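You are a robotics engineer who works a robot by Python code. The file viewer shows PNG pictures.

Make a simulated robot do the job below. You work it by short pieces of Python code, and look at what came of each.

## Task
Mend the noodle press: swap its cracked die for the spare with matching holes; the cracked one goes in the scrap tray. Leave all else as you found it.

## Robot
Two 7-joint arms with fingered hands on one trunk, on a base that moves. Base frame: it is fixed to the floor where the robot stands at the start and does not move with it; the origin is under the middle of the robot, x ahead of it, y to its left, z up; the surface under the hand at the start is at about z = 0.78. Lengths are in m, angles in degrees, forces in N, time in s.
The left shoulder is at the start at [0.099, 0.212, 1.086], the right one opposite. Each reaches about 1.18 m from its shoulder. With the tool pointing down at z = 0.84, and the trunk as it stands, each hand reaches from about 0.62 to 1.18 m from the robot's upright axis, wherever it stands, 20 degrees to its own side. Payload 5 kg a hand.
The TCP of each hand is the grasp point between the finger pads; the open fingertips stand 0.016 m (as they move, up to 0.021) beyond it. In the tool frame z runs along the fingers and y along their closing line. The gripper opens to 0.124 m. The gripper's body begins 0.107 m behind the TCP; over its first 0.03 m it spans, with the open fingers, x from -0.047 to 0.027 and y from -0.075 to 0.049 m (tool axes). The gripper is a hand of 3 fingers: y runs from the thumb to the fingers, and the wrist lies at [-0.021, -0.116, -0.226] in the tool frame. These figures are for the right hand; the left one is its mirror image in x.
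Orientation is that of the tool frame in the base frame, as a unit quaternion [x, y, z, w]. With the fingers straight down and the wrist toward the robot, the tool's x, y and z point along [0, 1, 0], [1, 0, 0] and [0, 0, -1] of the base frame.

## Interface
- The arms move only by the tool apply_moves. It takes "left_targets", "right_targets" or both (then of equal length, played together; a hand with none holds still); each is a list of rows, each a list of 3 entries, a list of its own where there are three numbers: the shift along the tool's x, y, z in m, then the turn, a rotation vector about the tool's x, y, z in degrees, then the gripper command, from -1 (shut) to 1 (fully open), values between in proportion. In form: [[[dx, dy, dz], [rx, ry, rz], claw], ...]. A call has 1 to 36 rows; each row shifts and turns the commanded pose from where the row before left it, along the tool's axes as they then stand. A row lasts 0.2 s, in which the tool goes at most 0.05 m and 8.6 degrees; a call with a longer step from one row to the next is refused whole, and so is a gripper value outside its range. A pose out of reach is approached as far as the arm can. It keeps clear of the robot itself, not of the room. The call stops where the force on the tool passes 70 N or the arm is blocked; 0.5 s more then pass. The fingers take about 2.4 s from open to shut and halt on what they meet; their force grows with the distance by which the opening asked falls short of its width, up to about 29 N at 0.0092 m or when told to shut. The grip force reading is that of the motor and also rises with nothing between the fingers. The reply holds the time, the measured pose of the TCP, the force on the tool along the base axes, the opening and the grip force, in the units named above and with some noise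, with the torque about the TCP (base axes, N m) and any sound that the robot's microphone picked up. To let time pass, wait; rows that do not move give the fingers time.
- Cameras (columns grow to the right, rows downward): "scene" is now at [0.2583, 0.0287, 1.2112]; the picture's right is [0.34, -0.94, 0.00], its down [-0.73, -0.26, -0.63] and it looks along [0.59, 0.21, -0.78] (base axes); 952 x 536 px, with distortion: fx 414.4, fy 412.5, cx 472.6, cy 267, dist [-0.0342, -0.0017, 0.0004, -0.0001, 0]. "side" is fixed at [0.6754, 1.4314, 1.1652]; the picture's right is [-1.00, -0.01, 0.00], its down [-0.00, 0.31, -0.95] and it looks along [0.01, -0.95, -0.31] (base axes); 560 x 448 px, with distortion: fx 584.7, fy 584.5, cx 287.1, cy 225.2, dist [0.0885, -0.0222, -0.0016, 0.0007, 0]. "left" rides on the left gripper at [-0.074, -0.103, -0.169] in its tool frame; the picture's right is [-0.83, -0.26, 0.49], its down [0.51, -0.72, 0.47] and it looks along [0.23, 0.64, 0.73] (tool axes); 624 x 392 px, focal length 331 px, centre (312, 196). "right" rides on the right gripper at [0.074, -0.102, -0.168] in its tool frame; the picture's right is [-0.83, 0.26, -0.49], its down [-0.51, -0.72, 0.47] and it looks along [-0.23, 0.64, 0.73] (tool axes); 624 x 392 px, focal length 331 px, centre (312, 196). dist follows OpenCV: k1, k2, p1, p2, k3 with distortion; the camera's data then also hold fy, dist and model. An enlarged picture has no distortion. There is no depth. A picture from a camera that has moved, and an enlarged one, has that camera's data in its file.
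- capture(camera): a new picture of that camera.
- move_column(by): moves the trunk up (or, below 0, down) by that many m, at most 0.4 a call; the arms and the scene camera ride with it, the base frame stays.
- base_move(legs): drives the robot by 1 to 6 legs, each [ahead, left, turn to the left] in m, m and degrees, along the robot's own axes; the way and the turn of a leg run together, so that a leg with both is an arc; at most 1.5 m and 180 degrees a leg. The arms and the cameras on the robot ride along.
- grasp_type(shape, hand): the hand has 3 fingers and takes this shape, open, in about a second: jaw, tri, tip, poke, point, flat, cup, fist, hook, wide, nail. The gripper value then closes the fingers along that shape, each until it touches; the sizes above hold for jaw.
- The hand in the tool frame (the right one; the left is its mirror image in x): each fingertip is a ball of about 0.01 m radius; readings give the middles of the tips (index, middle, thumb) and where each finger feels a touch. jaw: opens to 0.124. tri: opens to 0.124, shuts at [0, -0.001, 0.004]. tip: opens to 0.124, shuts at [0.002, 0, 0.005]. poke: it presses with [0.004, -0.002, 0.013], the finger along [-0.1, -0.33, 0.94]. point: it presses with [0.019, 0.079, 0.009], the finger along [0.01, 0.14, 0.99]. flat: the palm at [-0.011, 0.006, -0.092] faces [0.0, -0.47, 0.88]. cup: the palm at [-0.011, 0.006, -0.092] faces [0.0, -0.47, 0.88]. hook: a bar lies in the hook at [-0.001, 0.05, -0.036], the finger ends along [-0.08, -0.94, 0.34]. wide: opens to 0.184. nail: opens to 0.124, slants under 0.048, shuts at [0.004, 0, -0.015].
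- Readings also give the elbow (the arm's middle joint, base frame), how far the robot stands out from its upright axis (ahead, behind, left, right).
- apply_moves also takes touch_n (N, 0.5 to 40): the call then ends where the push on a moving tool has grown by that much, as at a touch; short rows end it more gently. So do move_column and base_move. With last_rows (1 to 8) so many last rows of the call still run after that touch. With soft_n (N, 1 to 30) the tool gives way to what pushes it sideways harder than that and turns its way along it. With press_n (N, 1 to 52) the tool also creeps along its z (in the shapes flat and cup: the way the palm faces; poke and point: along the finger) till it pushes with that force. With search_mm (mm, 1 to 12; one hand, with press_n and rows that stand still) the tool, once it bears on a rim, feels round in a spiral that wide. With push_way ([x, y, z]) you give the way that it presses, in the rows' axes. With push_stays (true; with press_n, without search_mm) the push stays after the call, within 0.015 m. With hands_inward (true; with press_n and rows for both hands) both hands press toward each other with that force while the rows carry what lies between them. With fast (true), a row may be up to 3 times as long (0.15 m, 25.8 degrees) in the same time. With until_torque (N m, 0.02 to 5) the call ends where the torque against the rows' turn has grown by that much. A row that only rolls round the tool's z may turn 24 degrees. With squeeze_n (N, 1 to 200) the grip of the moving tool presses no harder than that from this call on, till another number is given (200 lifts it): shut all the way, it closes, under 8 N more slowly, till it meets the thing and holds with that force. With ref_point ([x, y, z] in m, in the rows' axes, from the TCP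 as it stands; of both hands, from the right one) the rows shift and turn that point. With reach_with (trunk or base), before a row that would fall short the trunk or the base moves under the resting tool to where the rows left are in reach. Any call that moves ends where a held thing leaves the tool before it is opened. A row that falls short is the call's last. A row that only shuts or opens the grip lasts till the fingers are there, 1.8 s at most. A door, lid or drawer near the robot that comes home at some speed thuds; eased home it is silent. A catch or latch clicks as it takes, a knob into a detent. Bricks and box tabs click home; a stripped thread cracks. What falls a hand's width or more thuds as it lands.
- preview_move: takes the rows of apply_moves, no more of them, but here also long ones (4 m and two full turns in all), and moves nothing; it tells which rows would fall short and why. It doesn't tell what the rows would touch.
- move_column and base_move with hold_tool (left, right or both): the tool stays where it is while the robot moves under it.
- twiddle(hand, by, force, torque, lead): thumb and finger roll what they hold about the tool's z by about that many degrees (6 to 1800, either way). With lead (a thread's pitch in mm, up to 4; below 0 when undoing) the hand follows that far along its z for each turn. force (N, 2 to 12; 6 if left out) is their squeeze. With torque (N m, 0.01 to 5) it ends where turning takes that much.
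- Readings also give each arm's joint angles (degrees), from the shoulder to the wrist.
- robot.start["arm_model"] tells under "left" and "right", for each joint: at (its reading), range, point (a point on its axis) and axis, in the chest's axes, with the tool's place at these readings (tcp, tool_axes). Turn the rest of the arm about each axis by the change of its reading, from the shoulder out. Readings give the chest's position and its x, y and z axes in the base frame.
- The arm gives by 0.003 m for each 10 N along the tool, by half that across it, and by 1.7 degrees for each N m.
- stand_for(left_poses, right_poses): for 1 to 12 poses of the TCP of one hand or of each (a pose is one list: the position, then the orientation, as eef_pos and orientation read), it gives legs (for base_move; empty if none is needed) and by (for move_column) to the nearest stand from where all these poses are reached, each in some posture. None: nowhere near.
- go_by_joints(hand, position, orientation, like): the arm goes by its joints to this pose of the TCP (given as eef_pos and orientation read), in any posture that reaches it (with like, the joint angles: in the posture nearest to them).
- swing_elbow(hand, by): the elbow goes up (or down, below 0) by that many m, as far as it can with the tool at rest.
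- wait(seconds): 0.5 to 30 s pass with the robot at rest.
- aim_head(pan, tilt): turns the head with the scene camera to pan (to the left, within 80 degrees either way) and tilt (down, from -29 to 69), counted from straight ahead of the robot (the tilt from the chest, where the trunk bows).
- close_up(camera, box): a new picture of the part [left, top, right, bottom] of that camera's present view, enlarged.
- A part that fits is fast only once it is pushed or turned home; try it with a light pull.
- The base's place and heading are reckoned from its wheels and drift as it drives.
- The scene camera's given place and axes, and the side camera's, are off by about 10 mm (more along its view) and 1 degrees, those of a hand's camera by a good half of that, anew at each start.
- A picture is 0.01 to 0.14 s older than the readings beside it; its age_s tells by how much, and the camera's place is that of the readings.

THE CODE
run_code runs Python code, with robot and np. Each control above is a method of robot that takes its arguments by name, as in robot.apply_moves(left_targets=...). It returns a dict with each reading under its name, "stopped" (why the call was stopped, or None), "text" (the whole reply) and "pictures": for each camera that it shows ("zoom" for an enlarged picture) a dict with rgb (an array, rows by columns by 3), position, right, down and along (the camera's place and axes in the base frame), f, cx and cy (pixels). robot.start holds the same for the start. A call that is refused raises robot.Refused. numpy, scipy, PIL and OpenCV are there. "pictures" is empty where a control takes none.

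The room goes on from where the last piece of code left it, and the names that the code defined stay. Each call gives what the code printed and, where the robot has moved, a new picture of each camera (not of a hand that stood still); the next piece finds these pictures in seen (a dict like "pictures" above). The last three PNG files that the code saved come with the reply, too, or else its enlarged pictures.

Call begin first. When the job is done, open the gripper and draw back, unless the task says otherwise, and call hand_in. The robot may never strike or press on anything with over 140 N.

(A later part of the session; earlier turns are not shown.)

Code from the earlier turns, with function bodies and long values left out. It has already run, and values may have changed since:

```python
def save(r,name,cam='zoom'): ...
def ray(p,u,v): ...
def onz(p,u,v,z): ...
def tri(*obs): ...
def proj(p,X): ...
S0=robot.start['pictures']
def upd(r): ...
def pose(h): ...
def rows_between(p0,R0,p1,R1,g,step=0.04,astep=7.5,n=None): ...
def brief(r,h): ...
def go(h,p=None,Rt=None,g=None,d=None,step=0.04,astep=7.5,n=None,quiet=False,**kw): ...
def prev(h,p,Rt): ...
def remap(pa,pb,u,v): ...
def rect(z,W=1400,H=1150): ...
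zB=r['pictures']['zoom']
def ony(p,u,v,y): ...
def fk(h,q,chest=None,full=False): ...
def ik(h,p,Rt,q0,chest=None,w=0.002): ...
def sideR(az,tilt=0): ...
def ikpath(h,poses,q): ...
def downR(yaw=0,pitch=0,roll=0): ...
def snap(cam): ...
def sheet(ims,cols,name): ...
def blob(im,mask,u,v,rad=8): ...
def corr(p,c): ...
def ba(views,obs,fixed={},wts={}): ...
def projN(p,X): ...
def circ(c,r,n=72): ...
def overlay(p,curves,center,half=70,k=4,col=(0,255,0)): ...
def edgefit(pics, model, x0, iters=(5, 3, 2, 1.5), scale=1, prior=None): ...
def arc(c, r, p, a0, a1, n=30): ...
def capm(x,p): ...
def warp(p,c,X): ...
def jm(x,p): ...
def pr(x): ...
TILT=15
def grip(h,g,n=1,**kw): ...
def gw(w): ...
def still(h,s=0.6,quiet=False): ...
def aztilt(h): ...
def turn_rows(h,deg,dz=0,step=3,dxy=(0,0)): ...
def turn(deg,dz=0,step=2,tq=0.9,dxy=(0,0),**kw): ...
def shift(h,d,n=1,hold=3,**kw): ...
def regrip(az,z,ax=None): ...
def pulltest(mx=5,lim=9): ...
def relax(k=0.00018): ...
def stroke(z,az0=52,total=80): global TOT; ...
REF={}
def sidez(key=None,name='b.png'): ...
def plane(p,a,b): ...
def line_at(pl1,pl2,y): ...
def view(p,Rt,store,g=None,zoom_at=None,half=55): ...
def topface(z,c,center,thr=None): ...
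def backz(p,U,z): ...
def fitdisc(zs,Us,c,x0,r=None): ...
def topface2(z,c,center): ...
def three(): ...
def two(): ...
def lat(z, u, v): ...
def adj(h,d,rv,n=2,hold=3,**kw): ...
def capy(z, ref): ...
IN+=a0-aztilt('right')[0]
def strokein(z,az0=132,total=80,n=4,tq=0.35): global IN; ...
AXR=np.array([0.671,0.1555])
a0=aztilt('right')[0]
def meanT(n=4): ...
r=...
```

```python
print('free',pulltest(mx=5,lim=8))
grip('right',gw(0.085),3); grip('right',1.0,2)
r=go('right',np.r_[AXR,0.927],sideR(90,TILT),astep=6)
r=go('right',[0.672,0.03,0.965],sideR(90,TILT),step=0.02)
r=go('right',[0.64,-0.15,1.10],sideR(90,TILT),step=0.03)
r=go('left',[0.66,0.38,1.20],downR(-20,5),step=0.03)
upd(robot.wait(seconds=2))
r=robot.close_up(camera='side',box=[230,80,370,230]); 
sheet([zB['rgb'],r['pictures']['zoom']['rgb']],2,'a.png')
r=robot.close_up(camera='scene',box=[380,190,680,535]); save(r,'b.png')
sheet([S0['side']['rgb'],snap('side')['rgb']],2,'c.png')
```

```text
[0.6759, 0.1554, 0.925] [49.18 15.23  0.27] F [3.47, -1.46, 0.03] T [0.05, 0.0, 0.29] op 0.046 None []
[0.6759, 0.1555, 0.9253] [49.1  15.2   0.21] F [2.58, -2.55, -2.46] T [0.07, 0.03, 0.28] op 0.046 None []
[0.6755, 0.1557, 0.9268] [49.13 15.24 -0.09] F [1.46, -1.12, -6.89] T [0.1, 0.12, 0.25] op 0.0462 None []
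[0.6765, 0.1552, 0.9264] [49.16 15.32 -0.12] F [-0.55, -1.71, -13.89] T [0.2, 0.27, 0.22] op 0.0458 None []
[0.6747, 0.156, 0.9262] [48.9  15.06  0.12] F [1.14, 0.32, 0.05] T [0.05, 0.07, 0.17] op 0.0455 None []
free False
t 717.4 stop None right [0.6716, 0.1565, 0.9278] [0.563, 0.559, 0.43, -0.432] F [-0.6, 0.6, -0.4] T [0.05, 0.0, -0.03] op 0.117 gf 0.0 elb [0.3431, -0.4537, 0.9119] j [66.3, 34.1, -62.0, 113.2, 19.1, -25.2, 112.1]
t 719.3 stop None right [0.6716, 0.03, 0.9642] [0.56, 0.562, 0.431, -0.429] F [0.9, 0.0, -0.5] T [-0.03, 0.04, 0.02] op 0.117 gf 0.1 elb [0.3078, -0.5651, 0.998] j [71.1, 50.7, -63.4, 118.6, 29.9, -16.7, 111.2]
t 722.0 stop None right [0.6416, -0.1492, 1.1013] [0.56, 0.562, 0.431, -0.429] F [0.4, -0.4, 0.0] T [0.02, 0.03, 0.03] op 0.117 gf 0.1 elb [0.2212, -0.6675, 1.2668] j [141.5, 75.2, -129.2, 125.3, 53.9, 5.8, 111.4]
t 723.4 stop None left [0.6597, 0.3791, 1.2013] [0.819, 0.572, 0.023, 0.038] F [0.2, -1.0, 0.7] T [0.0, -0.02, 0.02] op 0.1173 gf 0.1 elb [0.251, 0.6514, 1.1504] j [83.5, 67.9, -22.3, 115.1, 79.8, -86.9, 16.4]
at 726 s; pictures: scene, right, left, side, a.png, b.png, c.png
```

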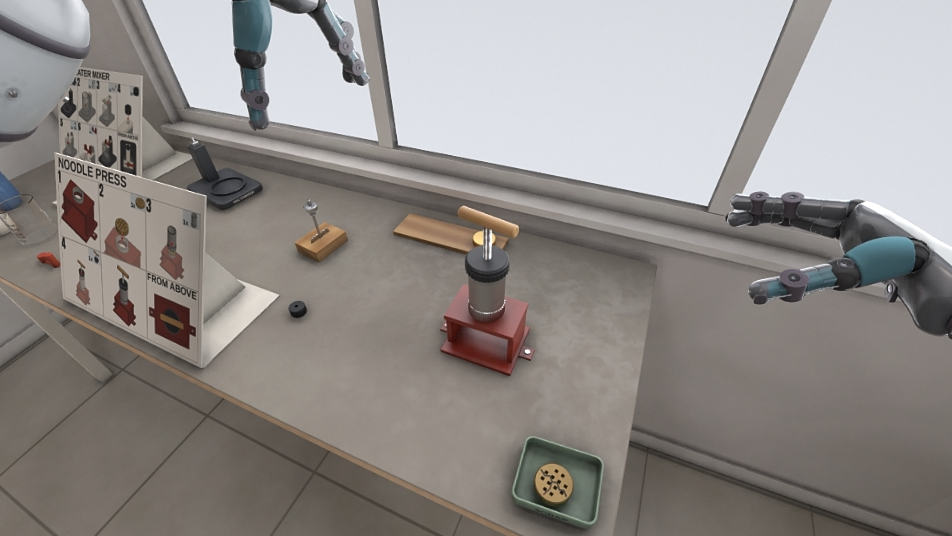

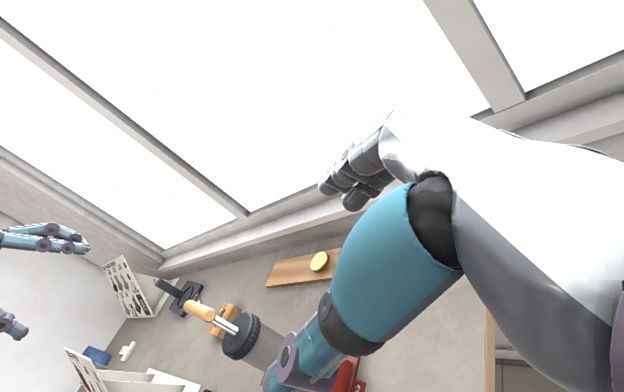

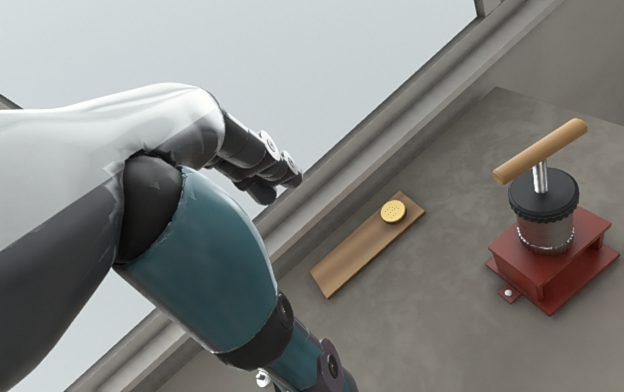

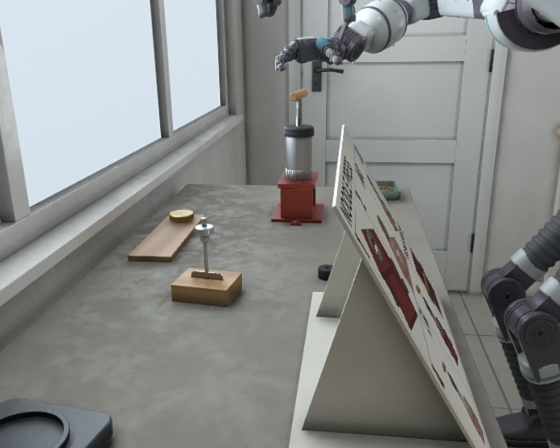

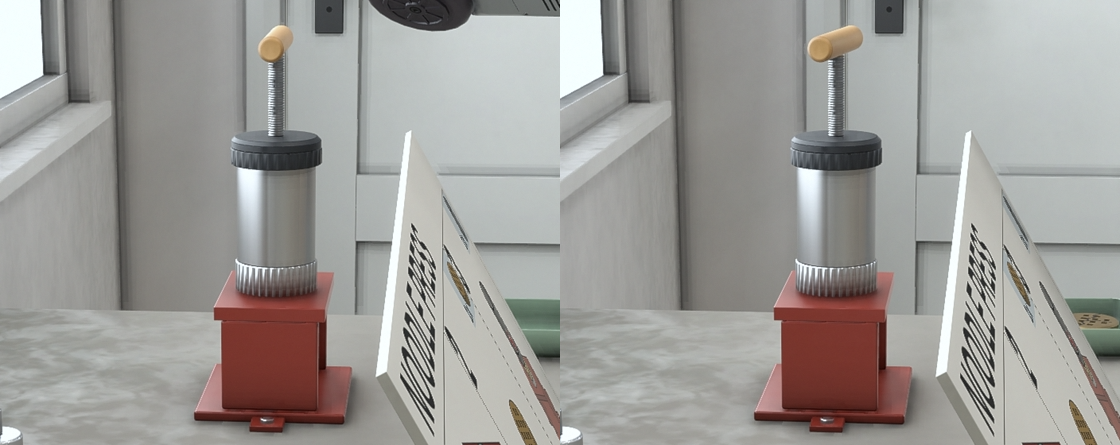

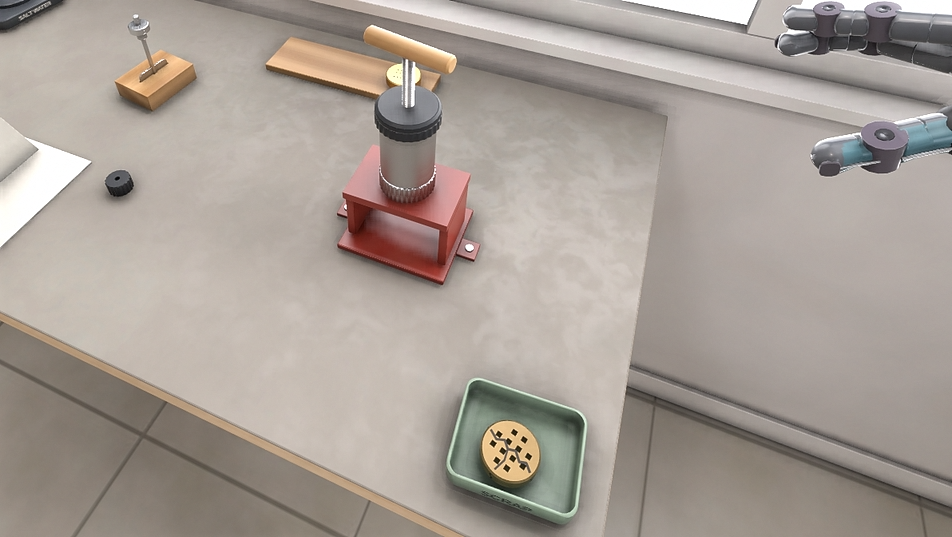

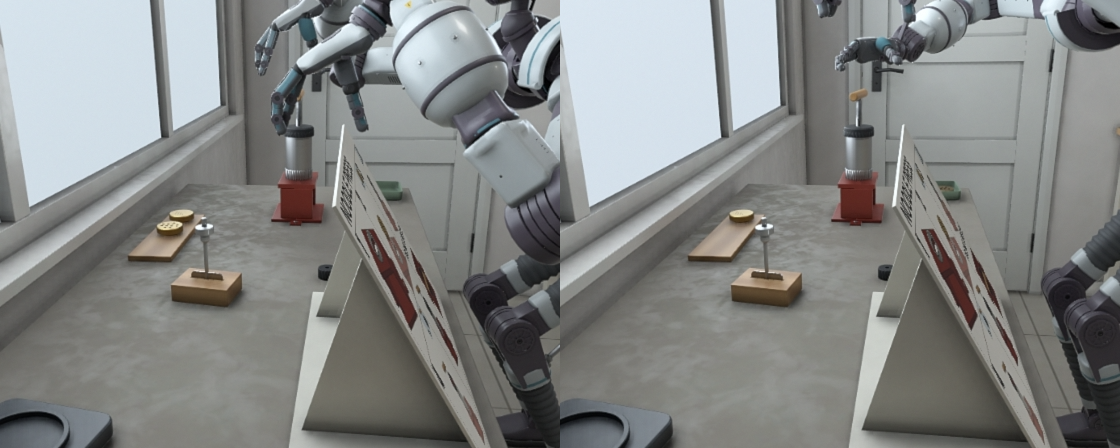

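Request:
hand_in()

```text
Handed in.
```

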